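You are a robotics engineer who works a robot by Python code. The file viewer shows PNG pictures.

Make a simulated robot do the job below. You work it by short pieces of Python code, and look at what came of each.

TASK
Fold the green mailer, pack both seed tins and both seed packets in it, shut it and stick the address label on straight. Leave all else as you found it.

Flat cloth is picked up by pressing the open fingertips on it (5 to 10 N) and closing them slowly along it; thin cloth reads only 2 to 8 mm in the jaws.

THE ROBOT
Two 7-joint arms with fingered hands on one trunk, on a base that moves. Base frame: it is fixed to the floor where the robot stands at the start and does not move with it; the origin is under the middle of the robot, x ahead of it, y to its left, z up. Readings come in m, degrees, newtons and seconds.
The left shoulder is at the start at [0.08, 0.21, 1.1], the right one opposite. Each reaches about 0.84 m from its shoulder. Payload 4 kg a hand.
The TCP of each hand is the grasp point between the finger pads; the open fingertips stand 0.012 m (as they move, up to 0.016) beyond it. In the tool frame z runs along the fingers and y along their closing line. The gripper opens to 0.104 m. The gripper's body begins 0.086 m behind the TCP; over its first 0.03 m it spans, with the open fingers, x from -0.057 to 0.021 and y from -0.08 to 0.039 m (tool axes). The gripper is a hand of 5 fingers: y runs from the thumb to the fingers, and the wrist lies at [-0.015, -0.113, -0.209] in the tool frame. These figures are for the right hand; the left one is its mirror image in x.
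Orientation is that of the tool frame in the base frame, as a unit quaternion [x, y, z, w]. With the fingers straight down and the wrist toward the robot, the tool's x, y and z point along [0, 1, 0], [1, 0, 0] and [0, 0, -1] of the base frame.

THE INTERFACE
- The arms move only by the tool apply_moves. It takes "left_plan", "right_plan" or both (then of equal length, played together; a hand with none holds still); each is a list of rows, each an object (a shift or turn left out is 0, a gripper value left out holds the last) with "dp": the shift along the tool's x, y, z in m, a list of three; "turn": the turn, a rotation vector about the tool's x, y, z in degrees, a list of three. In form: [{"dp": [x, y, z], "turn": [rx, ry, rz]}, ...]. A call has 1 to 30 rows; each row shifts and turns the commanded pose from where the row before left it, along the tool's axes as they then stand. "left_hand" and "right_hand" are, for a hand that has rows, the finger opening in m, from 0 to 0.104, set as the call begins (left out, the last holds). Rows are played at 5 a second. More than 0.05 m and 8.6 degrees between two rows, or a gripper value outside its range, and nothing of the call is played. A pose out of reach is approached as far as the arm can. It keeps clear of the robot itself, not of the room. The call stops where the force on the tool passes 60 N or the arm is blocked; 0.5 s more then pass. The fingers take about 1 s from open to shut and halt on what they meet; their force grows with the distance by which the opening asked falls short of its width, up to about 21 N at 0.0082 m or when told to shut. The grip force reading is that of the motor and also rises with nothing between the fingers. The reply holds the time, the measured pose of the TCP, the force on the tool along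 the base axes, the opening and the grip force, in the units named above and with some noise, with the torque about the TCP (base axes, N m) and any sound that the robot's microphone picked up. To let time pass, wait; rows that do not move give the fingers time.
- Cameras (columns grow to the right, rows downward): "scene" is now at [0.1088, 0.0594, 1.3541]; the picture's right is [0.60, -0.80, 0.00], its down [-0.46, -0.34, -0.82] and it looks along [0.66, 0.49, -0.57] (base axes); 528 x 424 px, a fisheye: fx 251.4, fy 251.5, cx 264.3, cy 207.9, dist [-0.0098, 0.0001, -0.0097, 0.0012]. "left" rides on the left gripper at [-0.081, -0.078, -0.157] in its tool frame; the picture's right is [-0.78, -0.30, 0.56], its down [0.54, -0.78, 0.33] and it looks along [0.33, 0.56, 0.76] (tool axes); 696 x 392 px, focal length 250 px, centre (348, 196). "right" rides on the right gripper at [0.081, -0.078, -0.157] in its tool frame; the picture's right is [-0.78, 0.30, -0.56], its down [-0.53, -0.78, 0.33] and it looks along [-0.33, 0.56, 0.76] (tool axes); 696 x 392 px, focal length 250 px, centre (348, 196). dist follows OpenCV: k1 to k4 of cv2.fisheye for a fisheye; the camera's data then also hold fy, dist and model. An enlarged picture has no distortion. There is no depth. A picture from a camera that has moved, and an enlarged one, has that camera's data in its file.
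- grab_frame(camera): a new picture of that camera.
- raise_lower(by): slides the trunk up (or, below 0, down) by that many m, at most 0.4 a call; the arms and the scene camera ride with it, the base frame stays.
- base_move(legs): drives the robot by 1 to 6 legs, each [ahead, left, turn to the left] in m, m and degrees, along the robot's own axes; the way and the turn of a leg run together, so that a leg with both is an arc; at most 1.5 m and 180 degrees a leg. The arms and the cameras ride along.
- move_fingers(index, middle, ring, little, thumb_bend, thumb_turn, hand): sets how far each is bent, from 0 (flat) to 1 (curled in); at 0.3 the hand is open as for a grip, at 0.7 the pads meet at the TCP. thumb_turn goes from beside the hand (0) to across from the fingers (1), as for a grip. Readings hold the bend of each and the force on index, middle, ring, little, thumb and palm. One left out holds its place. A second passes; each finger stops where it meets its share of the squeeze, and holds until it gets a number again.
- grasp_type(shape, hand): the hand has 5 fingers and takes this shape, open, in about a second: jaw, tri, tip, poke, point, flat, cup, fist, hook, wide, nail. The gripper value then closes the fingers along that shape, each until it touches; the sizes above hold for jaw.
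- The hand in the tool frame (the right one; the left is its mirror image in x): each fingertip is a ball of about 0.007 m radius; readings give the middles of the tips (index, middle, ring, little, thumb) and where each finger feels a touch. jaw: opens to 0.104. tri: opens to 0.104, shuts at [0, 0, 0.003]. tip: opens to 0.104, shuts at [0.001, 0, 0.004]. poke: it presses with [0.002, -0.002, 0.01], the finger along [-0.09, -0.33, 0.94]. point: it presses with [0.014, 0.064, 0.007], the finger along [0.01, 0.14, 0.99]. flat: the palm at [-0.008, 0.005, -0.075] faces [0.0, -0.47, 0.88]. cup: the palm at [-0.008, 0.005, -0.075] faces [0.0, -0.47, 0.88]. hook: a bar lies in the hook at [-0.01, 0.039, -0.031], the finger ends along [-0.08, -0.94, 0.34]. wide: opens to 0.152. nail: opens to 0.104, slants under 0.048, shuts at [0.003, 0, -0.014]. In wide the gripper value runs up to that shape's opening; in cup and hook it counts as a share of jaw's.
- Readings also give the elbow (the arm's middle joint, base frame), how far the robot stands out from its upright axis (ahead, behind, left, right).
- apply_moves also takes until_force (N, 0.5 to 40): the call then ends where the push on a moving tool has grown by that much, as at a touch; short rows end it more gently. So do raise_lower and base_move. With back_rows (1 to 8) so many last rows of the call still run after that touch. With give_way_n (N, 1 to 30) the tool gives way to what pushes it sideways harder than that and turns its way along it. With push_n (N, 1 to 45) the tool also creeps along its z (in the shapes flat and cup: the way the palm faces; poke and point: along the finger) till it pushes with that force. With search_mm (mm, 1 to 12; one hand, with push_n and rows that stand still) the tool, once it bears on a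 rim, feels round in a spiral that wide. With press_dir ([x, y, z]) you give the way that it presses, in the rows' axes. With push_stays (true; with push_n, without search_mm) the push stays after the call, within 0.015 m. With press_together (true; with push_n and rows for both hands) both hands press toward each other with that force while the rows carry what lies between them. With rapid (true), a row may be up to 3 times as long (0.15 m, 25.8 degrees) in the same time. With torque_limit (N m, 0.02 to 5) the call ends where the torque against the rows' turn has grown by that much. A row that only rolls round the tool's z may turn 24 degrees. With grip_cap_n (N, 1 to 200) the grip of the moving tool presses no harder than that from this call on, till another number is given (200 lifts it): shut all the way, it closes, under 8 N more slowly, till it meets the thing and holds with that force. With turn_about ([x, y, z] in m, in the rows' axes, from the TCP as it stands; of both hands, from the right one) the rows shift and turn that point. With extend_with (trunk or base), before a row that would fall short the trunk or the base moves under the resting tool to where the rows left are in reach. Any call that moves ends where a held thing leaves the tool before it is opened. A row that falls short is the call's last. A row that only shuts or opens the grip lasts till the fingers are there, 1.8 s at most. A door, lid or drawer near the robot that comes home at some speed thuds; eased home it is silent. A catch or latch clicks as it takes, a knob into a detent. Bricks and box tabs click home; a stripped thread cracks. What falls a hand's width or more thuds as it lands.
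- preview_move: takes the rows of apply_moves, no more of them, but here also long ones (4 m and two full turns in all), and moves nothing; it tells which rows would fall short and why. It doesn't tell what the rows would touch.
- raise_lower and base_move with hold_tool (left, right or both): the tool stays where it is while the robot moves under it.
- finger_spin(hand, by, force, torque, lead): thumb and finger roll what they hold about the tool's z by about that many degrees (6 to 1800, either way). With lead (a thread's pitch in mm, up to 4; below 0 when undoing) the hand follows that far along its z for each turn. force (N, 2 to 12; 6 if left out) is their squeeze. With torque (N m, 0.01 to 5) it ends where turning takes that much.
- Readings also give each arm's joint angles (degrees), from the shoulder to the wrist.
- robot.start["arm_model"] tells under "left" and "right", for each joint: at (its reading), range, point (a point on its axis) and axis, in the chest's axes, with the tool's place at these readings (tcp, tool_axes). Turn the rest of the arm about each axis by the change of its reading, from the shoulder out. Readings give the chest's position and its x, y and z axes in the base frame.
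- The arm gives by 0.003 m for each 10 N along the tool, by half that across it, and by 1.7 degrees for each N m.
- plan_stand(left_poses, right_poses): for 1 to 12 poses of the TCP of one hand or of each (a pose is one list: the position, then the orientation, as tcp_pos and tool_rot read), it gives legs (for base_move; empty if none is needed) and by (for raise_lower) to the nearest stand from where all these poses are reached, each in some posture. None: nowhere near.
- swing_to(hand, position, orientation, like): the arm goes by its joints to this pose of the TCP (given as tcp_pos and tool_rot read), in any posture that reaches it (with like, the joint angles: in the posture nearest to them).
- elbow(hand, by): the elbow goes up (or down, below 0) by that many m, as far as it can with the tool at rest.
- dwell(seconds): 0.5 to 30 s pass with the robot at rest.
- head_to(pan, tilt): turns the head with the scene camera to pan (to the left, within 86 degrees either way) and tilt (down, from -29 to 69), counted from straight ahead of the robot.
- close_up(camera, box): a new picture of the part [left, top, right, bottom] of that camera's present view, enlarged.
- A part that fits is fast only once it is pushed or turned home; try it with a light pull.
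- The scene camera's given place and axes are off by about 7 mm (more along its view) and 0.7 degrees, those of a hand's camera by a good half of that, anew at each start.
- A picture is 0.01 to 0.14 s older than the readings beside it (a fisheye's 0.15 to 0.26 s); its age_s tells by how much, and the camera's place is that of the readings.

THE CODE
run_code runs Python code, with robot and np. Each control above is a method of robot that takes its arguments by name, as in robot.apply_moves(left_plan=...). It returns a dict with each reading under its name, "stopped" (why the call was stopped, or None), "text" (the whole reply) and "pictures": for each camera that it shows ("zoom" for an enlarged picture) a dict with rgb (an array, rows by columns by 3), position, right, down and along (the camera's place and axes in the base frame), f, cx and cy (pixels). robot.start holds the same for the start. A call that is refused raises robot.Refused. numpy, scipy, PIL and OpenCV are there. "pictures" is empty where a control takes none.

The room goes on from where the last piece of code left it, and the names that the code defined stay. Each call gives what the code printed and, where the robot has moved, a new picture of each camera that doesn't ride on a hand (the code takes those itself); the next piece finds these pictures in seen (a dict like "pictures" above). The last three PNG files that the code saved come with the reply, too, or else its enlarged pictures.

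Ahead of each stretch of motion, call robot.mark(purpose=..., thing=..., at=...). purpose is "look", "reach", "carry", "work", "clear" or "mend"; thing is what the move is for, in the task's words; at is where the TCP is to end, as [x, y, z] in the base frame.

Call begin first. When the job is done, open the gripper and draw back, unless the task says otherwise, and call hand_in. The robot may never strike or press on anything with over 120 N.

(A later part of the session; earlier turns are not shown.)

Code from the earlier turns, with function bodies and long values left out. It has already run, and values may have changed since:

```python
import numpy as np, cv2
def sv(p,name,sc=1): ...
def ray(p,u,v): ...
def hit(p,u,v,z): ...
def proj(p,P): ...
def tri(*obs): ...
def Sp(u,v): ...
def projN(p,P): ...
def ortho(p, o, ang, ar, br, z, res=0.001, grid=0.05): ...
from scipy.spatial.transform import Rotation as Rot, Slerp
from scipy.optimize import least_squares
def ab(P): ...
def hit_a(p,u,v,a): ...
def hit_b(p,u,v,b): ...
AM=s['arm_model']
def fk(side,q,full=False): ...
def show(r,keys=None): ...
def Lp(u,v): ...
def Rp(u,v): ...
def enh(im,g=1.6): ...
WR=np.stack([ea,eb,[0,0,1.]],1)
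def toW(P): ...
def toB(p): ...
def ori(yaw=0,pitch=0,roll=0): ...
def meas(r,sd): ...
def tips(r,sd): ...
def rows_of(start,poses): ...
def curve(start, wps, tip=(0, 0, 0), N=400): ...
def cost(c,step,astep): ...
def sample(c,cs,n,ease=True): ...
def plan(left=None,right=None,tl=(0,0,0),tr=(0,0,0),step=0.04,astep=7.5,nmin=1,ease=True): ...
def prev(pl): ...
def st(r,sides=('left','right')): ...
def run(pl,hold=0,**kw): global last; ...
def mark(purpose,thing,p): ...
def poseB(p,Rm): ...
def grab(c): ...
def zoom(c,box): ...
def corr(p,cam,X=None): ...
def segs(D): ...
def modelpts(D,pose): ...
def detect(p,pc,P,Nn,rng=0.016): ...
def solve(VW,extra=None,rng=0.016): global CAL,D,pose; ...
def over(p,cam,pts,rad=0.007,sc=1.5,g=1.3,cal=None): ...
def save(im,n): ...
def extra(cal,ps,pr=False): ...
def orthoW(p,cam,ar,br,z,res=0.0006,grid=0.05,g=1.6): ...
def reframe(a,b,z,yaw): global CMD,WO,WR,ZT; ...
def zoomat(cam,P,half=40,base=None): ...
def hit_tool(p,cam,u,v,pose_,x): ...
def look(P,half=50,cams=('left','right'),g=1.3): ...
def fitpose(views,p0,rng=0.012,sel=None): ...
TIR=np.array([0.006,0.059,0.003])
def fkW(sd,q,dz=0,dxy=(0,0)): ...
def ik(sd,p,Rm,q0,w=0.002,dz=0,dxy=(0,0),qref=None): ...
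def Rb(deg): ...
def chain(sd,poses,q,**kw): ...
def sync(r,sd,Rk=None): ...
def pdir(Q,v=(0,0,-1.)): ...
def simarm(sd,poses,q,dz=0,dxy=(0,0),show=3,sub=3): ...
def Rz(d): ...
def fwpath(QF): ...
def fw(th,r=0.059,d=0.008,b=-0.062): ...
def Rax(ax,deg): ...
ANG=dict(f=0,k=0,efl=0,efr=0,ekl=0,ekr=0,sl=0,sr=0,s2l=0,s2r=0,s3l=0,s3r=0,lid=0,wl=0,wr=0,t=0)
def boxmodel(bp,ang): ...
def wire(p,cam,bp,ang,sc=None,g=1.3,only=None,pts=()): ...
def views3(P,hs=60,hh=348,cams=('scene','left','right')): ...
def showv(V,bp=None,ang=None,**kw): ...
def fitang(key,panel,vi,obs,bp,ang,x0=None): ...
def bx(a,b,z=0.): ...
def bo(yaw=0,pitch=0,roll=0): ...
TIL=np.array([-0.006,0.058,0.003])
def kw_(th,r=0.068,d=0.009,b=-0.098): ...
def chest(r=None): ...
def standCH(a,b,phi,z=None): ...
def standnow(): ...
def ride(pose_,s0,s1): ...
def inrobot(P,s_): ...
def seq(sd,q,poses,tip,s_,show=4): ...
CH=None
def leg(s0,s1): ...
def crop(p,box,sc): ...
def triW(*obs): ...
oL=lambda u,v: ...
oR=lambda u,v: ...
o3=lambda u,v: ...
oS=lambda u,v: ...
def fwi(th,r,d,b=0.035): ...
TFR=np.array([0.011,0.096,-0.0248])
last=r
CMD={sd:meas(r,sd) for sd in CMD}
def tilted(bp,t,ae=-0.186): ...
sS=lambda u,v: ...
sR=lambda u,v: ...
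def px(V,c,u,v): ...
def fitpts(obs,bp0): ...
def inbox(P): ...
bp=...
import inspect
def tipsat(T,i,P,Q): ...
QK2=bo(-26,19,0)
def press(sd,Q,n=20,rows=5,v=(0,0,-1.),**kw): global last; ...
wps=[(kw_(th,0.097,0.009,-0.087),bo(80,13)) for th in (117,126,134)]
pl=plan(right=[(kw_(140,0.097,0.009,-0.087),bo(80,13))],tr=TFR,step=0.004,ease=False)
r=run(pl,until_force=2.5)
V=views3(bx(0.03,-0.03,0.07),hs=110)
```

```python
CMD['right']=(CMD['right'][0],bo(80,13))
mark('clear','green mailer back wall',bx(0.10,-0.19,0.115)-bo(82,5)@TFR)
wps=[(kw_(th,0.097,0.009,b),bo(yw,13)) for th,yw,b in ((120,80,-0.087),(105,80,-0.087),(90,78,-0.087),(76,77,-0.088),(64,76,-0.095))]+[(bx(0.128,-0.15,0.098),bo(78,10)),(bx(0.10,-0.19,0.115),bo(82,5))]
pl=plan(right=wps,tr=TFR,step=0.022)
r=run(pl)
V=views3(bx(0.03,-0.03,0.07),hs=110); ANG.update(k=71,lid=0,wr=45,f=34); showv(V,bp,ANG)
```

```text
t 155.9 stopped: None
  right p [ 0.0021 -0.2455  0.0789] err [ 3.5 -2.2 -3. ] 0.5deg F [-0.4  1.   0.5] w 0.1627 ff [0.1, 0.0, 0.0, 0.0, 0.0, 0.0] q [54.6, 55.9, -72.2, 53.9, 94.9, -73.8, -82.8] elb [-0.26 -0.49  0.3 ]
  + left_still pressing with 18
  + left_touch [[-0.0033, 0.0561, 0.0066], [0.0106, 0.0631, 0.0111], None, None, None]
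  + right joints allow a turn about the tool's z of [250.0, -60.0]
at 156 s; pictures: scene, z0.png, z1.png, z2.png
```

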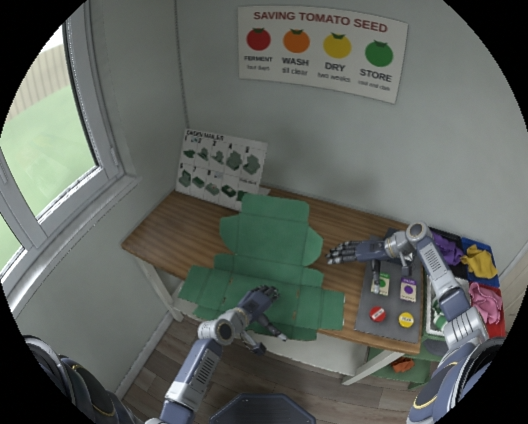

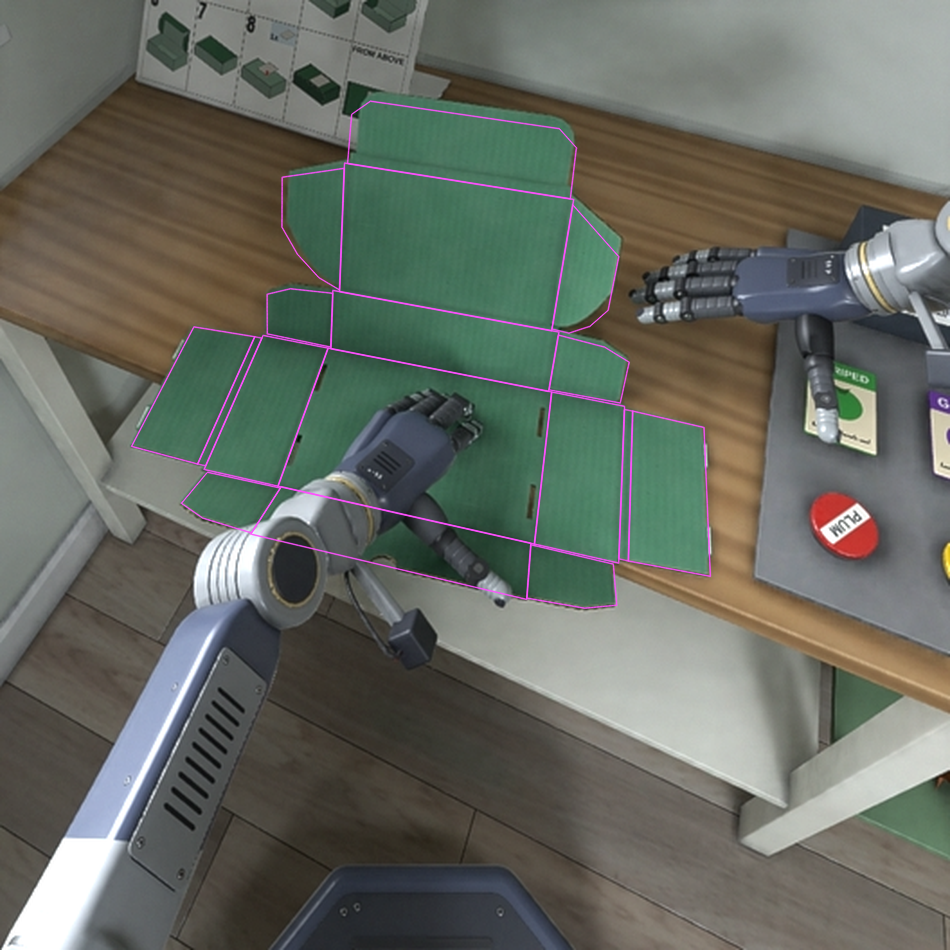

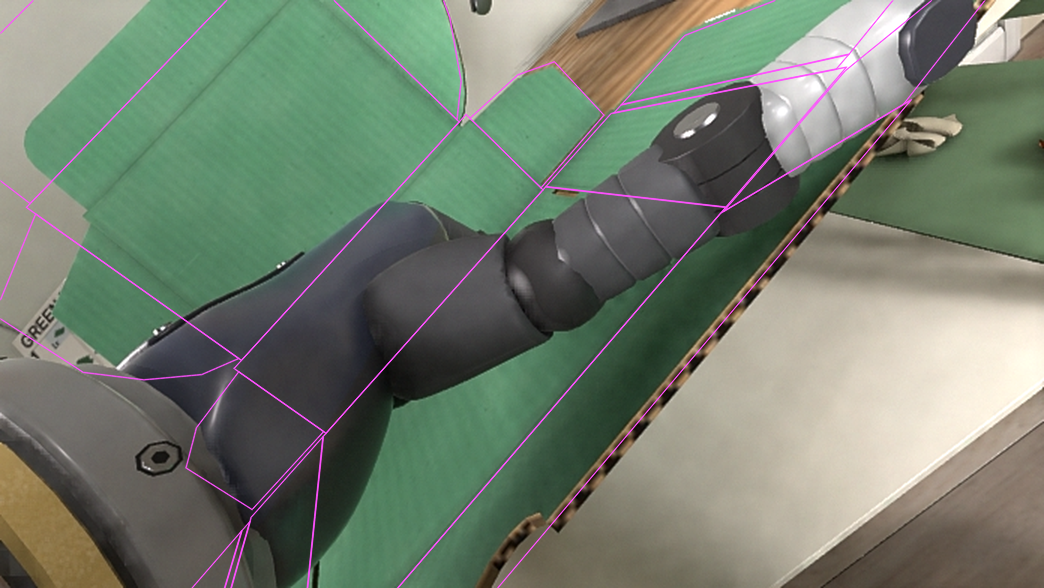

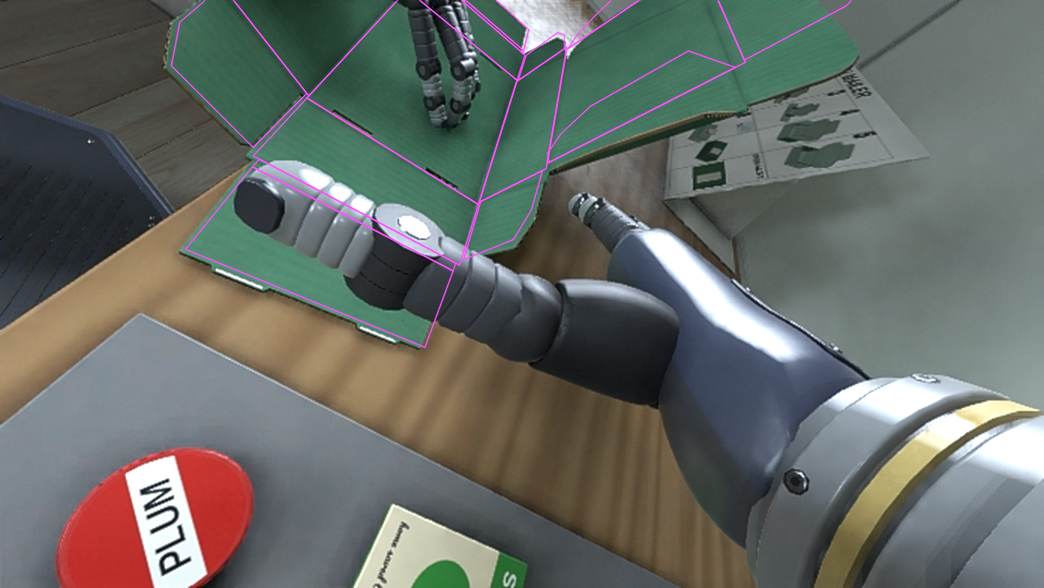

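```python
ANG.update(k=70,lid=-6,wr=35,f=34)
TRL=np.array([0.028,0.06,0.0])   # left ring tip
TRR=np.array([-0.028,0.06,0.0])
def fwb(th,r=0.054,d=0.009,b=0.06):
    t=np.radians(th); return bx(-0.0745-r*np.cos(t)-d*np.sin(t),b,0.001+r*np.sin(t)-d*np.cos(t))
def earp(key,phi,h,r,d=0.009,wall=None):
    a=dict(ANG); a[key]=phi
    if wall is not None: a['f' if key[1]=='f' else 'k']=wall
    o,Rm=boxmodel(bp,a)[1][key]; sa=-1 if key[1]=='f' else 1; sg=1 if key[2]=='l' else -1
    return o+Rm@np.array([sa*h,sg*r,-d])
QRH=bo(85,-8); QLF=bo(-25,10)
S=standnow(); qL=np.array(last['left_joint angles']); qR=np.array(last['right_joint angles'])
print('right to hold'); qR1=seq('right',qR,[(bx(0.03,-0.16,0.10),bo(85,0)),(bx(0.012,-0.06,0.06),QRH),(bx(0.012,-0.02,0.01),QRH)],TIR,S,show=3)
print('left out'); q=seq('left',qL,[(bx(-0.02,0.0,0.05),bo(-26,15)),(bx(-0.11,0.045,0.065),QLF),(bx(-0.15,0.06,0.045),QLF),(bx(-0.148,0.06,0.024),QLF)],TRL,S,show=2)
print('front wall'); q=seq('left',q,[(fwb(t),QLF) for t in (60,90,115,135)],TRL,S,show=2)
print('to back ear'); ANG['f']=72
q=seq('left',q,[(fwb(90),QLF),(fwb(66,0.06),QLF),(bx(-0.09,0.12,0.095),bo(-40,10)),(bx(0.06,0.175,0.095),bo(-60,10)),(earp('ekl',0,0.035,0.052,0.014),bo(-65,10))],TIL,S,show=3)
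print('back ear'); q=seq('left',q,[(earp('ekl',p_,0.03,0.052),bo(y_,10)) for p_,y_ in ((30,-62),(60,-58),(90,-52),(115,-42),(135,-35))],TIL,S,show=2)
for p_ in (0,30,60,90,115,135): print(p_,inbox(earp('ekl',p_,0.03,0.052)).round(3),inbox(earp('efl',p_,0.03,0.052)).round(3))
```

```text
right to hold
   [ 60.  53. -81.  80.  84. -72. -62.] e0.000 elb(robot) [ 0.18 -0.43  0.29] wr [ 0.47 -0.33  0.31]
   [ 41.  53. -85.  79.  71. -64. -41.] e0.000 elb(robot) [ 0.25 -0.38  0.29] wr [ 0.48 -0.19  0.29]
   [ 33.  50. -85.  70.  70. -58. -42.] e0.000 elb(robot) [ 0.26 -0.35  0.28] wr [ 0.49 -0.16  0.24]
left out
   [ 47. -15. -53.  96.  27. -44. -50.] e0.000 elb(robot) [0.01 0.15 0.19] wr [0.31 0.13 0.19]
   [ 44. -25. -39. 109.  24. -57. -57.] e0.000 elb(robot) [-0.03  0.12  0.21] wr [0.27 0.16 0.23]
   [ 40. -35. -24. 118.  30. -63. -69.] e0.000 elb(robot) [-0.07  0.09  0.24] wr [0.22 0.2  0.24]
   [ 39. -37. -16. 113.  37. -60. -79.] e0.000 elb(robot) [-0.07  0.09  0.25] wr [0.2  0.21 0.2 ]
front wall
   [ 43. -24. -32. 111.  27. -63. -60.] e0.000 elb(robot) [-0.03  0.12  0.21] wr [0.26 0.2  0.23]
   [ 44. -16. -39. 104.  26. -60. -53.] e0.000 elb(robot) [0.   0.15 0.19] wr [0.3  0.19 0.22]
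to back ear
   [ 46. -16. -25. 111.  36. -76. -68.] e0.000 elb(robot) [0.01 0.14 0.19] wr [0.28 0.26 0.24]
   [ 45.  15. -25.  90.  52. -91. -71.] e0.000 elb(robot) [0.12 0.26 0.18] wr [0.39 0.35 0.27]
   [ 31.  43. -26.  52.  64. -85. -83.] e0.000 elb(robot) [0.24 0.32 0.24] wr [0.53 0.37 0.27]
   [  13.   68.  -21.    2.   72.  -73. -116.] e0.078 elb(robot) [0.34 0.28 0.35] wr [0.63 0.34 0.27]
back ear
   [  18.   58.  -23.   15.   71.  -74. -108.] e0.000 elb(robot) [0.31 0.29 0.3 ] wr [0.6  0.35 0.23]
   [ 28.  40. -26.  46.  64. -79. -88.] e0.000 elb(robot) [0.24 0.3  0.24] wr [0.53 0.35 0.22]
   [ 30.  24. -28.  71.  54. -72. -68.] e0.000 elb(robot) [0.17 0.27 0.19] wr [0.47 0.29 0.23]
   [ 27.  17. -29.  79.  45. -63. -55.] e0.000 elb(robot) [0.14 0.25 0.18] wr [0.44 0.24 0.22]
0 [0.093 0.166 0.027] [-0.092  0.166  0.027]
30 [0.068 0.164 0.036] [-0.066  0.164  0.036]
60 [0.047 0.148 0.044] [-0.045  0.148  0.043]
90 [0.036 0.123 0.047] [-0.034  0.123  0.046]
115 [0.037 0.1   0.047] [-0.035  0.1    0.046]
135 [0.044 0.084 0.044] [-0.043  0.084  0.043]
at 156 s; pictures: none, as the robot has not moved
```

```python
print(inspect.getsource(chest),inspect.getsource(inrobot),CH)
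MCP=np.array([[0.008,0.0316,-0.0707],[-0.011,0.033,-0.068],[-0.029,0.031,-0.070],[-0.045,0.024,-0.078]])
JAW=np.array([[0.006,0.059,0.003],[-0.011,0.059,0.004],[-0.028,0.06,0],[-0.043,0.057,-0.019],[0,-0.06,0.002]])
SHUT=np.array([[0.006,0.007,0.004],[-0.011,0.007,0.004],[-0.027,0.008,0],[-0.042,0.01,-0.012],[0,-0.008,0.003]])
FNG=JAW.copy(); FNG[4]=[0.108,-0.04,-0.085]
def jawt(w):
    f=w/0.104; T=SHUT+(JAW-SHUT)*f; T[:,2]+=0.016*f*(1-f); return T
def handpts(sd,T):
    o=[]
    for i in range(4):
        d=T[i]-MCP[i]; n=np.array([0,d[2],-d[1]]); n/=np.linalg.norm(n)
        for f in np.linspace(0,1,8): o.append((MCP[i]+d*f+n*0.005*np.sin(np.pi*f),0.0095-0.0025*f,'imrl'[i]+'%d'%(f*7+.5)))
    tb=np.array([0.008,-0.033,-0.098])
    for f in np.linspace(0,1,9):
        bul=np.array([0,-0.012,0])*np.sin(np.pi*f) if abs(T[4][0])<0.04 else 0
        o.append((tb+(T[4]-tb)*f+bul,0.016-0.008*f,'t%d'%(f*8+.5)))
    for x in (0.008,-0.017,-0.042):
        for (y,z) in ((0.015,-0.083),(-0.008,-0.098),(-0.03,-0.113)): o.append((np.array([x,y,z]),0.015,'palm'))
    for f in (0.0,0.5,1.0): o.append((np.array([-0.015,-0.055,-0.14])*(1-f)+np.array([-0.015,-0.113,-0.209])*f,0.033+0.01*f,'wrist'))
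    o.append((np.array([0.083,-0.083,-0.165]),0.022,'cam'))
    P=np.array([a for a,_,_ in o]); 
    if sd=='left': P[:,0]*=-1
    return P,np.array([b for _,b,_ in o]),[c for _,_,c in o]
def pdist(X,poly,fr_):
    o,Rm=fr_; L=(X-o)@Rm; Pq=((poly-o)@Rm)[:,:2]; c=Pq.astype(np.float32).reshape(-1,1,2)*1000
    d2=np.array([max(0,-cv2.pointPolygonTest(c,(float(x*1000),float(y*1000)),True))/1000 for x,y in L[:,:2]])
    return np.hypot(d2,L[:,2])-0.001
def clr(sd,T,tcp,Q,ang,lim=0.008,bp_=None,pr=True):
    P,rad,nm=handpts(sd,T); X=tcp+P@Q.T; M,Fr=boxmodel(bp if bp_ is None else bp_,ang); out={}
    for k in M:
        d=pdist(X,M[k],Fr[k])-rad; i=int(np.argmin(d))
        if d[i]<lim: out[k]=(nm[i],round(float(d[i])*1000))
    on=X[:,0]>-0.186-rad*0.7
    if on.any():
        d=np.where(on,X[:,2]-rad,1); i=int(np.argmin(d))
        if d[i]<lim: out['bench']=(nm[i],round(float(d[i])*1000))
    return out
def hh(pl_,Tl,pr_,Tr):
    a,ra,na=handpts('left',Tl); b,rb,nb=handpts('right',Tr); A=pl_[0]+a@pl_[1].T; B=pr_[0]+b@pr_[1].T
    D_=np.linalg.norm(A[:,None]-B[None],axis=2)-ra[:,None]-rb[None]; i,j=np.unravel_index(np.argmin(D_),D_.shape); return na[i],nb[j],round(float(D_[i,j])*1000)
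def mir(T): T=np.array(T,float).copy(); T[...,0]*=-1; return T
S1_=(-0.665,-0.04,8.0)
print(leg(S,S1_))
QLF=bo(-50,8)
for th in (34,60,90,115,135):
    a=dict(ANG); a['f']=th; P=fwb(th,0.05,0.014,0.05); print(th,inbox(P).round(3),clr('left',FNG,P-QLF@TRL,QLF,a), hh((P-QLF@TRL,QLF),FNG,(bx(0.012,-0.02,0.008)-QRH@TIR,QRH),FNG), clr('right',FNG,bx(0.012,-0.02,0.008)-QRH@TIR,QRH,a,0.015))
```

```text
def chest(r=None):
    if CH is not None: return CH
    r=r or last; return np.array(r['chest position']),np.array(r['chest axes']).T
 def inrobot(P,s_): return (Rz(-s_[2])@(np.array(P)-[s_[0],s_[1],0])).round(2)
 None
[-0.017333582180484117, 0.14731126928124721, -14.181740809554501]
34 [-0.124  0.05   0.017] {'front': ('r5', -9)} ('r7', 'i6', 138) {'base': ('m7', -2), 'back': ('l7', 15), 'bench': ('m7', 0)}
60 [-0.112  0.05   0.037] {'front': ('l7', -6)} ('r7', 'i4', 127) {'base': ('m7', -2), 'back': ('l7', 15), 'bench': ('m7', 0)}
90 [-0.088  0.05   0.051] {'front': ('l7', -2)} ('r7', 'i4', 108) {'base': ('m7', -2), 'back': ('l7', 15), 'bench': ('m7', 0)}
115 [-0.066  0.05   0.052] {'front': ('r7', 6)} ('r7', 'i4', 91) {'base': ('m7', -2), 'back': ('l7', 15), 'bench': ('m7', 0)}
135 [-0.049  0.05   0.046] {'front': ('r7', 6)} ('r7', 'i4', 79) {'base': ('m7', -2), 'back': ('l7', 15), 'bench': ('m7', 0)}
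at 156 s; pictures: none, as the robot has not moved
```

```python
def seat(sd,T,tip,P,Q,ang,panel,gap=0.0,n=None):
    H,rad,nm=handpts(sd,T); M,Fr=boxmodel(bp,ang); n=-Fr[panel][1][:,2] if n is None else np.array(n)
    f=lambda s_:(pdist((P+n*s_)-Q@tip+H@Q.T,M[panel],Fr[panel])-rad).min()
    s_=0.04
    for it in range(200):
        d=f(s_)-gap
        if d<0.0002 or s_<-0.03: break
        s_-=max(d*0.8,0.0002)
    return P+n*s_
def A_(**k): a=dict(ANG); a.update(k); return a
ANG['f']=34
FWP=[(seat('left',FNG,TRL,fwb(th,r_,0.009,0.05),QLF,A_(f=th),'front',g_),QLF) for th,r_,g_ in ((34,0.056,0.006),(60,0.046,0),(90,0.046,0),(112,0.052,0),(128,0.056,0),(137,0.056,0))]
for (P,Q),th in zip(FWP,(34,60,90,112,128,137)): print(th,inbox(P).round(3),clr('left',FNG,P-Q@TRL,Q,A_(f=th)))
CH=standCH(*S1_)
def sim2(sd,q,wps,tip,show=3): return seq(sd,q,wps,tip,S1_,show)
print('after ride', inbox(fkW('left',qL)[0]+fkW('left',qL)[1]@TIL).round(3), inbox(fkW('right',qR)[0]+fkW('right',qR)[1]@TIR).round(3))
print('left out'); q=sim2('left',qL,[(bx(-0.03,0.02,0.06),bo(-42,15)),(bx(-0.11,0.05,0.068),QLF),(bx(-0.145,0.05,0.045),QLF),FWP[0]],TRL,2)
print('front wall'); q=sim2('left',q,FWP[1:],TRL,2)
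ANG['f']=72
print('to back ear');q=sim2('left',q,[FWP[2],FWP[1],(bx(-0.09,0.12,0.095),bo(-55,10)),(bx(0.06,0.175,0.095),bo(-62,10)),(earp('ekl',0,0.035,0.052,0.014),bo(-65,10))],TIL,3)
print('right');qR1=sim2('right',qR,[(bx(0.012,-0.16,0.10),bo(85,0)),(bx(0.012,-0.06,0.06),QRH),(bx(0.012,-0.02,0.01),QRH)],TIR,3)
CH=None; ANG['f']=34
```

```text
34 [-0.148  0.05  -0.007] {'front': ('l4', 6)}
60 [-0.121  0.05   0.027] {'front': ('l5', 0)}
90 [-0.09   0.05   0.047] {'front': ('l7', 0)}
112 [-0.063  0.05   0.052] {'front': ('l7', 0)}
128 [-0.047  0.05   0.05 ] {'front': ('r7', 0)}
137 [-0.039  0.05   0.045] {'front': ('r7', 0)}
after ride [-0.023 -0.038  0.007] [ 0.021 -0.226  0.081]
left out
   [ 47. -11. -56.  96.  27. -46. -47.] e0.000 elb(robot) [0.02 0.17 0.18] wr [0.32 0.13 0.2 ]
   [ 45. -20. -43. 109.  25. -64. -57.] e0.000 elb(robot) [-0.01  0.14  0.2 ] wr [0.28 0.16 0.24]
   [ 40. -32. -31. 115.  26. -67. -70.] e0.000 elb(robot) [-0.06  0.1   0.23] wr [0.23 0.17 0.23]
   [ 40. -32. -28. 104.  31. -59. -78.] e0.000 elb(robot) [-0.06  0.1   0.23] wr [0.23 0.17 0.18]
front wall
   [ 42. -26. -35. 108.  27. -65. -68.] e0.000 elb(robot) [-0.04  0.12  0.21] wr [0.26 0.17 0.21]
   [ 45.  -9. -47. 103.  28. -67. -53.] e0.000 elb(robot) [0.02 0.17 0.18] wr [0.32 0.17 0.23]
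   [ 45.  -5. -49.  99.  30. -65. -51.] e0.000 elb(robot) [0.04 0.19 0.18] wr [0.33 0.18 0.23]
to back ear
   [ 48. -17. -36. 107.  32. -74. -69.] e0.000 elb(robot) [-0.    0.14  0.19] wr [0.29 0.22 0.23]
   [ 51.   6. -34. 100.  47. -87. -66.] e0.000 elb(robot) [0.08 0.23 0.18] wr [0.35 0.31 0.27]
   [ 41.  32. -33.  71.  61. -80. -69.] e0.000 elb(robot) [0.18 0.31 0.21] wr [0.47 0.35 0.27]
   [ 29.  43. -31.  40.  69. -69. -85.] e0.000 elb(robot) [0.24 0.31 0.25] wr [0.54 0.35 0.21]
right
   [ 43.  62. -74.  54.  95. -80. -84.] e0.000 elb(robot) [ 0.26 -0.4   0.33] wr [ 0.55 -0.35  0.31]
   [ 31.  60. -80.  58.  86. -69. -67.] e0.000 elb(robot) [ 0.29 -0.36  0.32] wr [ 0.55 -0.21  0.29]
   [ 24.  56. -80.  51.  85. -63. -69.] e0.000 elb(robot) [ 0.3  -0.33  0.3 ] wr [ 0.55 -0.18  0.24]
at 156 s; pictures: none, as the robot has not moved
```

```python
CH=standCH(*S1_)
def family(sd,tcp,Q,q0,S_,j=1,vals=range(-30,70,10)):
    out=[]; q=np.array(q0,float); rg=np.array(AM[sd]['range'])
    for v in vals:
        def res(x):
            P,T,_=fkW(sd,x); return np.r_[(P-tcp)*100,Rot.from_matrix(T.T@Q).as_rotvec()*20,(x[j]-v)*0.1]
        so=least_squares(res,np.clip(q,rg[:,0]+.01,rg[:,1]-.01),bounds=(rg[:,0],rg[:,1]),max_nfev=60); q=so.x
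        pts=fkW(sd,q)[2]; print(v,q.round(0),'e%.2f'%np.linalg.norm(so.fun),'elb',inrobot(pts[3],S_)); out.append(q)
    return out
P0=bx(-0.15,0.05,0.075)
fam=family('left',P0-QLF@TRL,QLF,[40,-32,-31,115,26,-67,-70],S1_,j=2,vals=range(-30,-111,-10))
CH=None
```

```text
-30 [ 35. -32. -30. 120.  24. -69. -65.] e0.00 elb [-0.07  0.12  0.23]
-40 [ 64. -45. -40. 120.  18. -77. -86.] e0.00 elb [-0.03  0.01  0.27]
-50 [ 76. -52. -42. 120.  12. -80. -96.] e0.82 elb [ 0.   -0.03  0.3 ]
-60 [ 76. -51. -44. 120.  11. -81. -94.] e1.74 elb [ 0.01 -0.02  0.3 ]
-70 [ 76. -50. -46. 120.  10. -81. -92.] e2.65 elb [ 0.01 -0.02  0.29]
-80 [ 76. -49. -48. 119.   8. -82. -90.] e3.57 elb [ 0.01 -0.02  0.29]
-90 [ 76. -48. -49. 119.   7. -83. -87.] e4.48 elb [ 0.01 -0.01  0.28]
-100 [ 76. -46. -51. 119.   6. -83. -85.] e5.38 elb [ 0.01 -0.01  0.28]
-110 [ 76. -45. -53. 118.   5. -84. -82.] e6.29 elb [ 0.01 -0.    0.27]
at 156 s; pictures: none, as the robot has not moved
```

```python
CH=standCH(*S1_)
def famy(sd,tcp,Q,q0,S_,vals,pr=True):
    out=[]; q=np.array(q0,float); rg=np.array(AM[sd]['range'])
    for v in vals:
        def res(x):
            P,T,pts=fkW(sd,x); e=Rz(-S_[2])@(pts[3]-[S_[0],S_[1],0]); return np.r_[(P-tcp)*100,Rot.from_matrix(T.T@Q).as_rotvec()*20,(e[1]-v)*10]
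        so=least_squares(res,np.clip(q,rg[:,0]+.01,rg[:,1]-.01),bounds=(rg[:,0],rg[:,1]),max_nfev=80); q=so.x
        pts=fkW(sd,q)[2]
        if pr: print(round(v,2),q.round(0),'e%.2f'%np.linalg.norm(so.fun),'elb',inrobot(pts[3],S_))
        out.append(q)
    return out
fam=famy('left',P0-QLF@TRL,QLF,[35,-32,-30,120,24,-69,-65],S1_,np.arange(0.16,0.45,0.04))
print(AM['left']['range'])
print('now'); p_,Q_,_=fkW('left',qL); fam0=famy('left',p_+[0,0,0.05],Q_,qL,S1_,np.arange(0.16,0.42,0.04))
CH=None
```

```text
0.16 [ 20. -28. -22. 120.  26. -65. -56.] e0.00 elb [-0.07  0.16  0.22]
0.2 [  5. -26. -12. 120.  27. -62. -49.] e0.00 elb [-0.07  0.2   0.21]
0.24 [-12. -25.  -1. 120.  28. -59. -41.] e0.00 elb [-0.06  0.24  0.21]
0.28 [-30. -26.  10. 120.  27. -55. -33.] e0.00 elb [-0.05  0.28  0.21]
0.32 [-47. -28.  21. 120.  27. -51. -24.] e0.00 elb [-0.03  0.32  0.22]
0.36 [-64. -32.  30. 120.  25. -47. -13.] e0.00 elb [-0.01  0.36  0.23]
0.4 [-79. -38.  36. 120.  21. -43.   0.] e0.00 elb [0.03 0.4  0.25]
0.44 [-97. -48.  41. 120.  13. -39.  23.] e0.00 elb [0.09 0.44 0.28]
[[-107.0, 107.0], [-66.0, 124.0], [-147.0, 147.0], [2.0, 147.0], [-164.0, 164.0], [-115.0, 115.0], [-172.0, 172.0]]
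now
0.16 [ 59. -12. -69.  92.  28. -39. -48.] e0.00 elb [0.03 0.16 0.18]
0.2 [ 33.  -5. -51.  92.  26. -35. -37.] e0.00 elb [0.04 0.2  0.18]
0.24 [-73.  -5.  47.  92.  23. -32. -24.] e0.00 elb [0.05 0.24 0.18]
0.28 [-103.  -12.   70.   92.   18.  -29.   -9.] e0.00 elb [0.08 0.28 0.18]
0.32 [-107.  -15.   70.   92.   16.  -28.   -3.] e0.27 elb [0.08 0.29 0.19]
0.36 [-107.  -16.   69.   92.   15.  -27.   -1.] e0.65 elb [0.09 0.3  0.19]
0.4 [-107.  -17.   69.   92.   14.  -27.    0.] e1.03 elb [0.09 0.3  0.19]
at 156 s; pictures: none, as the robot has not moved
```

```python
def simq(sd,q,wps,tip,S_):
    sv_=CMD[sd]; CMD[sd]=fkW(sd,q)[:2]; p=plan(**{sd:wps,'t'+sd[0]:tip})[sd]; CMD[sd]=sv_
    ey=9; em=0; q4=999; mg=999; rg=np.array(AM[sd]['range'])
    for x in p:
        q=simarm(sd,[x],q,show=0); P,T,pts=fkW(sd,q); e=inrobot(pts[3],S_); em=max(em,np.linalg.norm(P-x[0]))
        ey=min(ey,abs(e[1])); q4=min(q4,q[3]); m=np.minimum(q-rg[:,0],rg[:,1]-q); m[3]=rg[3,1]-q[3]; mg=min(mg,m.min())
    return q,'ey%.2f err%.3f q4min%.0f marg%.0f q%s'%(ey,em,q4,mg,q.round(0))
def fwpath2(Q,b=0.05):
    return [(seat('left',FNG,TRL,fwb(th,r_,0.009,b),Q,A_(f=th),'front',g_),Q) for th,r_,g_ in ((34,0.060,0.005),(60,0.046,0),(90,0.042,0),(112,0.05,0),(128,0.055,0),(137,0.055,0))]
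for S2_,yw in (((-0.665,-0.04,8.),-75),((-0.69,-0.04,8.),-70),((-0.70,-0.04,8.),-60),((-0.69,-0.08,10.),-65)):
    CH=standCH(*S2_); Q=bo(yw,8); F_=fwpath2(Q); print(S2_,yw,[inbox(P).round(3) for P,_ in F_][:2])
    q,t=simq('left',qL,[(bx(-0.03,0.02,0.06),bo(-45,15)),(bx(-0.11,0.05,0.068),Q),(bx(-0.155,0.05,0.045),Q),F_[0]]+F_[1:],TRL,S2_); print('  front',t)
    ANG['f']=72
    q,t=simq('left',q,[F_[2],F_[1],(bx(-0.09,0.12,0.095),bo(-62,10)),(bx(0.06,0.175,0.095),bo(-62,10)),(earp('ekl',0,0.035,0.052,0.014),bo(-65,10))],TIL,S2_); print('  backear',t)
    ANG['f']=34
    q,t=simq('right',qR,[(bx(0.012,-0.16,0.10),bo(85,0)),(bx(0.012,-0.06,0.06),QRH),(bx(0.012,-0.02,0.01),QRH)],TIR,S2_); print('  right',t)
CH=None
```

```text
(-0.665, -0.04, 8.0) -75 [array([-0.152,  0.05 , -0.006]), array([-0.129,  0.05 ,  0.023])]
  front ey0.14 err0.000 q4min86 marg24 q[ 42.  14. -48.  86.  52. -78. -70.]
  backear ey0.19 err0.000 q4min40 marg24 q[ 30.  44. -35.  40.  72. -69. -85.]
  right ey0.33 err0.000 q4min51 marg35 q[ 24.  56. -80.  51.  85. -63. -69.]
(-0.69, -0.04, 8.0) -70 [array([-0.152,  0.05 , -0.006]), array([-0.128,  0.05 ,  0.023])]
  front ey0.13 err0.000 q4min84 marg28 q[ 44.  18. -56.  84.  54. -70. -62.]
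  backear ey0.21 err0.000 q4min29 marg30 q[ 26.  50. -39.  29.  80. -65. -88.]
  right ey0.31 err0.000 q4min42 marg35 q[ 19.  58. -78.  42.  89. -64. -74.]
(-0.7, -0.04, 8.0) -60 [array([-0.151,  0.05 , -0.005]), array([-0.125,  0.05 ,  0.025])]
  front ey0.11 err0.000 q4min86 marg36 q[ 47.  13. -60.  88.  45. -64. -51.]
  backear ey0.19 err0.000 q4min24 marg32 q[ 24.  53. -40.  24.  82. -64. -91.]
  right ey0.30 err0.000 q4min38 marg35 q[ 17.  59. -77.  38.  90. -64. -76.]
(-0.69, -0.08, 10.0) -65 [array([-0.152,  0.05 , -0.006]), array([-0.126,  0.05 ,  0.024])]
  front ey0.13 err0.000 q4min84 marg28 q[ 46.  17. -54.  84.  53. -71. -62.]
  backear ey0.22 err0.000 q4min13 marg29 q[ 21.  58. -35.  13.  83. -67. -99.]
  right ey0.30 err0.000 q4min41 marg38 q[ 16.  59. -78.  41.  88. -62. -70.]
at 156 s; pictures: none, as the robot has not moved
```

```python
S1_=(-0.675,-0.04,8.); CH=standCH(*S1_); QLF=bo(-55,8)
nf=Rz(np.degrees(bp[3]))@np.array([-1.,0,0])
def fwpath3(Q,b=0.05):
    o=[(seat('left',FNG,TRL,bx(a_,b,z_),Q,A_(f=th),'front',g_,n=nf),Q) for th,a_,z_,g_ in ((34,-0.155,0.008,0.005),(60,-0.125,0.027,0),(90,-0.09,0.042,0))]
    return o+[(seat('left',FNG,TRL,fwb(th,r_,0.009,b),Q,A_(f=th),'front',0),Q) for th,r_ in ((112,0.05),(128,0.055),(137,0.055))]
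FWP=fwpath3(QLF); print([inbox(P).round(3) for P,_ in FWP])
# lift (simulated in the new chest frame), then joint swing
p_,Q_,_=fkW('left',qL); qa=simarm('left',[(p_+[0,0,z],Q_) for z in (0.02,0.04,0.06)],qL,show=0)
P0=bx(-0.165,0.05,0.062)
qb=famy('left',P0-QLF@TRL,QLF,[5,-26,-12,120,27,-62,-49],S1_,[0.215])[0]
for f in np.linspace(0,1,7):
    q=qa*(1-f)+qb*f; p_,Q_,pts=fkW('left',q); print(inbox(p_+Q_@TRL).round(3),clr('left',FNG,p_,Q_,A_(f=34),0.03),inrobot(pts[3],S1_))
q,t=simq('left',qb,FWP,TRL,S1_); print('front',t)
ANG['f']=72
q,t=simq('left',q,[FWP[2],FWP[1],(bx(-0.09,0.12,0.095),bo(-62,10)),(bx(0.06,0.175,0.095),bo(-62,10)),(earp('ekl',0,0.035,0.052,0.014),bo(-65,10))],TIL,S1_); print('backear',t)
q,t=simq('left',q,[(earp('ekl',p_,0.03,0.052),bo(y_,10)) for p_,y_ in ((30,-62),(60,-58),(90,-52),(115,-42),(135,-35))],TIL,S1_); print('sweep',t)
q,t=simq('left',q,[(bx(0.03,0.15,0.06),bo(-50,10)),(bx(-0.08,0.16,0.09),bo(-45,10)),(bx(-0.125,0.15,0.035),bo(-45,10))],TIL,S1_); print('frontear',t)
q,t=simq('left',q,[(bx(-0.035,0.08,0.045),bo(-60,10)),(bx(-0.05,0.16,0.05),bo(-45,15)),(bx(-0.09,0.235,0.02),bo(-25,25)),(bx(-0.06,0.235,-0.015),bo(-25,30))],TIL,S1_); print('panel',t)
CH=None; ANG['f']=34
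```

```text
[array([-0.152,  0.05 ,  0.008]), array([-0.123,  0.05 ,  0.027]), array([-0.092,  0.05 ,  0.042]), array([-0.065,  0.05 ,  0.051]), array([-0.047,  0.05 ,  0.049]), array([-0.04 ,  0.05 ,  0.045])]
0.21 [ -2. -25.  -5. 117.  33. -63. -54.] e0.00 elb [-0.06  0.22  0.21]
[-0.01  -0.011  0.071] {} [0.03 0.19 0.18]
[-0.032 -0.014  0.076] {} [0.02 0.18 0.18]
[-0.057 -0.012  0.077] {} [0.   0.18 0.19]
[-0.084 -0.004  0.074] {} [-0.02  0.18  0.19]
[-0.112  0.009  0.069] {'front': ('m7', 18)} [-0.03  0.19  0.2 ]
[-0.139  0.027  0.065] {'front': ('r7', 17)} [-0.05  0.2   0.2 ]
[-0.165  0.05   0.062] {} [-0.06  0.22  0.21]
front ey0.21 err0.000 q4min95 marg33 q[ -1.   1.  -4.  95.  35. -67. -54.]
backear ey0.20 err0.000 q4min36 marg21 q[ 13.  44.   9.  36.  42. -77. -92.]
sweep ey0.20 err0.000 q4min46 marg35 q[ -7.  11.   6.  85.  27. -56. -40.]
frontear ey0.19 err0.000 q4min79 marg34 q[  7. -16.  12. 106.  46. -70. -69.]
panel ey0.17 err0.000 q4min78 marg39 q[  18.  -12.   15.   78.   82.  -52. -103.]
at 156 s; pictures: none, as the robot has not moved
```

```python
def resync(r):
    for sd in ('left','right'): CMD[sd]=meas(r,sd)
def toQ(Q): return [float(x) for x in Rot.from_matrix(WR@Q).as_quat()]
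mark('reach','green mailer front wall',P0-QLF@TRL)
r=robot.move_fingers(hand='right',index=0.3,middle=0.3,ring=0.3,little=0.3); last=r
sync(r,'left',QK2)
pl=plan(left=[(meas(r,'left')[0]+[0,0,0.062],QK2)],step=0.025)
r=run(pl)
if not r['stopped']:
    r=robot.base_move(legs=[leg(standnow(),S1_)]); last=r; resync(r); print(standnow()); st(r)
    print([inbox(t).round(3) for t in tips(r,'left')],[inbox(t).round(3) for t in tips(r,'right')])
V=views3(bx(0.0,0.0,0.05),hs=110); showv(V,bp,ANG)
```

```text
t 158.3 stopped: None
  left p [-0.1807 -0.0126  0.048 ] err [-6.1 -1.1 -0.7] 0.2deg F [0.4 0.6 0.9] w 0.1529 ff [0.1, 0.0, 0.0, 0.0, 0.0, 0.1] q [46.1, -6.7, -62.5, 95.4, 22.0, -41.8, -34.5] elb [-0.65  0.02  0.18]
  + left joints allow a turn about the tool's z of [220.0, -60.0]
(np.float64(-0.66856001729743), np.float64(-0.038414271559002636), np.float64(8.181740809554501))
t 160.3 stopped: None
  left p [-0.219   0.0126  0.0483] err [0. 0. 0.] 0.0deg F [0.3 0.4 0.8] w 0.1531 ff [0.0, 0.0, 0.0, 0.0, 0.0, 0.0] q [46.1, -6.7, -62.5, 95.3, 22.1, -41.7, -34.6] elb [-0.66  0.16  0.18]
  right p [-0.0974 -0.255   0.0783] err [0. 0. 0.] 0.0deg F [1.3 1.3 0.3] w 0.1524 ff [0.0, 0.0, 0.1, 0.0, 0.0, 0.0] q [54.8, 55.8, -72.3, 54.3, 94.8, -73.8, -82.6] elb [-0.41 -0.43  0.3 ]
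[array([-0.033, -0.034,  0.065]), array([-0.021, -0.023,  0.063]), array([-0.011, -0.01 ,  0.068]), array([-0.005,  0.012,  0.085]), array([-0.188, -0.036,  0.127])] [array([ 0.017, -0.223,  0.08 ]), array([ 0.033, -0.228,  0.081]), array([ 0.05 , -0.235,  0.084]), array([ 0.062, -0.245,  0.102]), array([-0.117, -0.282,  0.16 ])]
at 160 s; pictures: scene, z0.png, z1.png, z2.png
```

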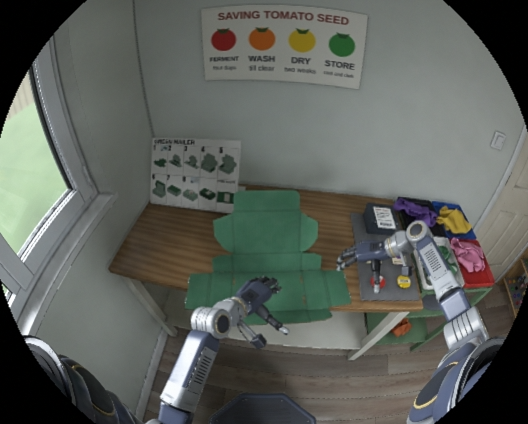

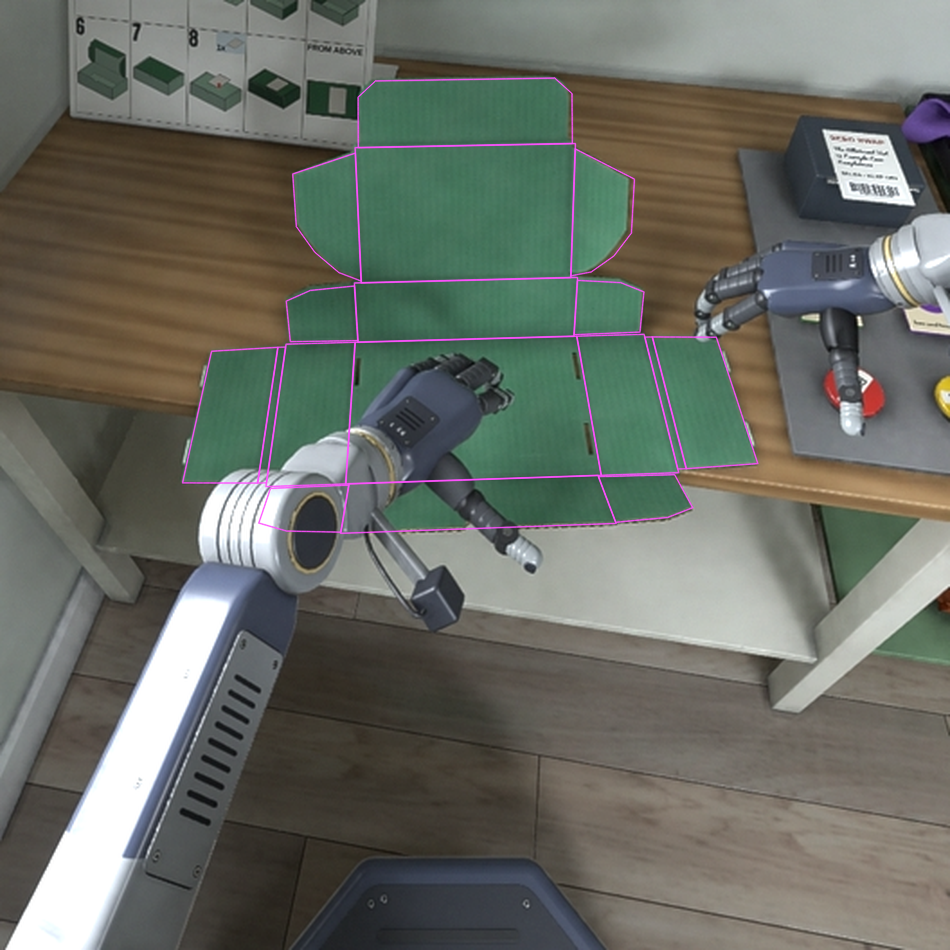

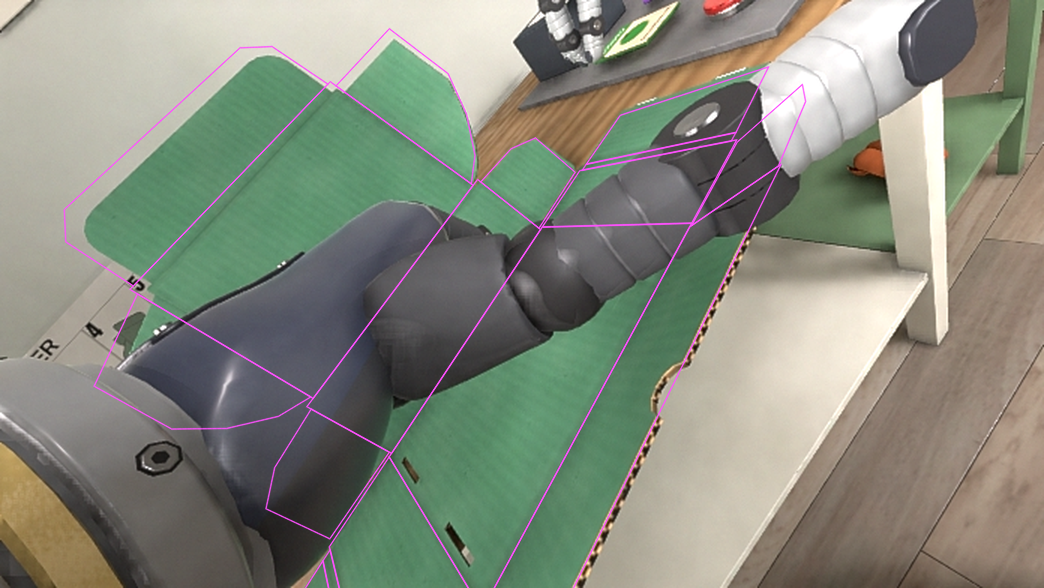

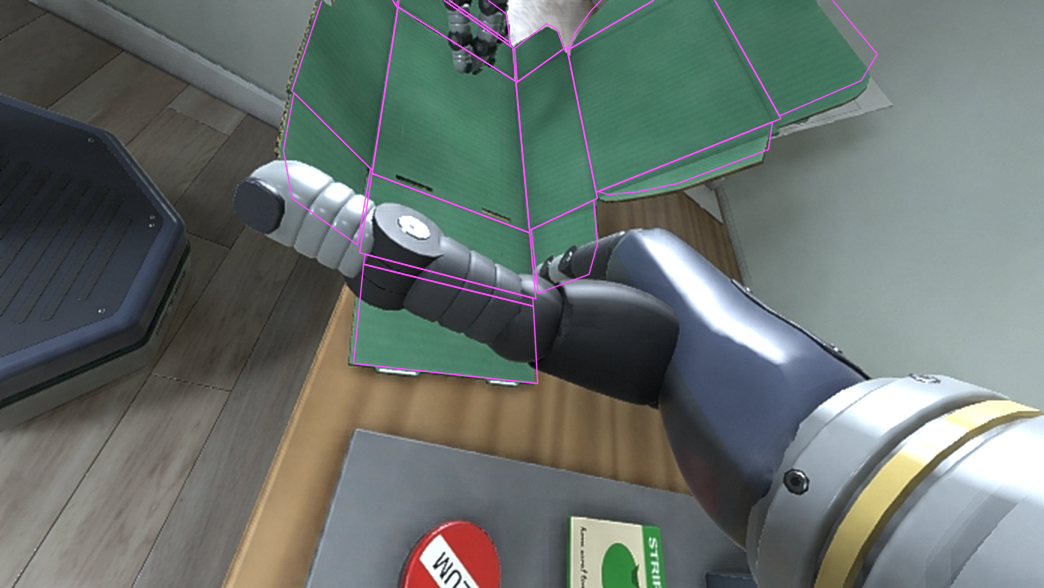

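```python
S1_=standnow(); P0=bx(-0.165,0.05,0.07)
qb=famy('left',P0-QLF@TRL,QLF,qb,S1_,[0.215])[0]
r=robot.swing_to(hand='left',position=[float(x) for x in toB(P0-QLF@TRL)],orientation=toQ(QLF),like=[float(x) for x in qb]); last=r
CMD['left']=(P0-QLF@TRL,QLF); st(r)
if not r['stopped']:
    mark('reach','green mailer floor and front wall',bx(0.012,-0.02,0.0105)-QRH@TIR)
    pl=plan(left=[(bx(-0.167,0.05,0.04),QLF),(FWP[0][0]+nf*0.003,QLF)],tl=TRL,right=[(bx(0.012,-0.12,0.06),QRH),(bx(0.012,-0.04,0.028),QRH),(bx(0.012,-0.02,0.0115),QRH)],tr=TIR,step=0.035)
    r=run(pl)
    print([inbox(t).round(3) for t in tips(r,'left')],[inbox(t).round(3) for t in tips(r,'right')])
    if not r['stopped']:
        r=press('right',QRH,18,5); print([inbox(t).round(3) for t in tips(r,'right')])
V=views3(bx(0.0,0.0,0.05),hs=110); showv(V,bp,ANG)
```

```text
0.21 [ -1. -25.  -6. 119.  32. -64. -53.] e0.00 elb [-0.07  0.21  0.21]
t 162.4 stopped: None
  left p [-0.3808  0.0608  0.0616] err [ 0.  -0.6 -0. ] 0.2deg F [0.6 0.3 0.2] w 0.1531 ff [0.1, 0.0, 0.0, 0.0, 0.0, 0.1] q [-1.6, -26.0, -6.1, 119.4, 32.2, -63.5, -53.4] elb [-0.77  0.16  0.22]
  right p [-0.0975 -0.2553  0.0786] err [-0.  -0.3  0.3] 0.1deg F [ 0.7  0.3 -0.1] w 0.1524 ff [0.0, 0.0, 0.1, 0.1, 0.1, 0.1] q [54.7, 55.8, -72.2, 54.0, 94.9, -73.8, -82.8] elb [-0.41 -0.42  0.3 ]
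t 164.6 stopped: None
  left p [-3.728e-01  6.420e-02 -3.000e-04] err [-1.6  1.1  0.1] 0.2deg F [ 0.3 -0.5 -0.2] w 0.1531 ff [0.0, 0.0, 0.1, 0.0, 0.1, 0.0] q [-2.0, -24.4, -5.0, 106.9, 36.6, -54.8, -61.0] elb [-0.76  0.17  0.21]
  right p [-0.123  -0.0582  0.0234] err [-1.8 -2.5  0.7] 0.1deg F [-1.2 -0.8  1.8] w 0.1524 ff [0.0, 2.0, 0.0, 0.1, 0.1, 0.1] q [24.3, 55.8, -78.7, 51.1, 84.2, -64.2, -69.4] elb [-0.33 -0.32  0.3 ]
  + right_touch [None, [-0.0085, 0.063, 0.0113], None, None, None]
  + left joints allow a turn about the tool's z of [110.0, -40.0]
  + right joints allow a turn about the tool's z of [190.0, -40.0]
[array([-0.185,  0.034,  0.006]), array([-0.171,  0.042,  0.003]), array([-0.157,  0.051,  0.008]), array([-0.145,  0.068,  0.026]), array([-0.328,  0.059,  0.089])] [array([ 0.009, -0.023,  0.012]), array([ 0.027, -0.024,  0.011]), array([ 0.044, -0.025,  0.015]), array([ 0.059, -0.026,  0.034]), array([-0.099, -0.099,  0.113])]
t 166.1 stopped: None
  right p [-0.1238 -0.0533  0.0193] err [-0.8  0.1  8.9] 2.3deg F [-1.6  0.3 17.8] w 0.1525 ff [0.0, 17.6, 0.1, 0.0, 0.0, 0.0] q [24.3, 54.7, -77.5, 50.1, 85.3, -63.3, -71.9] elb [-0.34 -0.32  0.3 ]
  + left_mean force [0.03, -0.05, -0.01]
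  + right_mean force [-0.42, -2.04, 12.73]
  + right_still pressing with 18
  + right_touch [None, [-0.0075, 0.0567, 0.0119], None, None, None]
  + right joints allow a turn about the tool's z of [180.0, -40.0]
[array([ 0.01 , -0.018,  0.01 ]), array([ 0.027, -0.022,  0.01 ]), array([ 0.044, -0.019,  0.013]), array([ 0.059, -0.021,  0.033]), array([-0.1  , -0.097,  0.107])]
at 166 s; pictures: scene, z0.png, z1.png, z2.png
```

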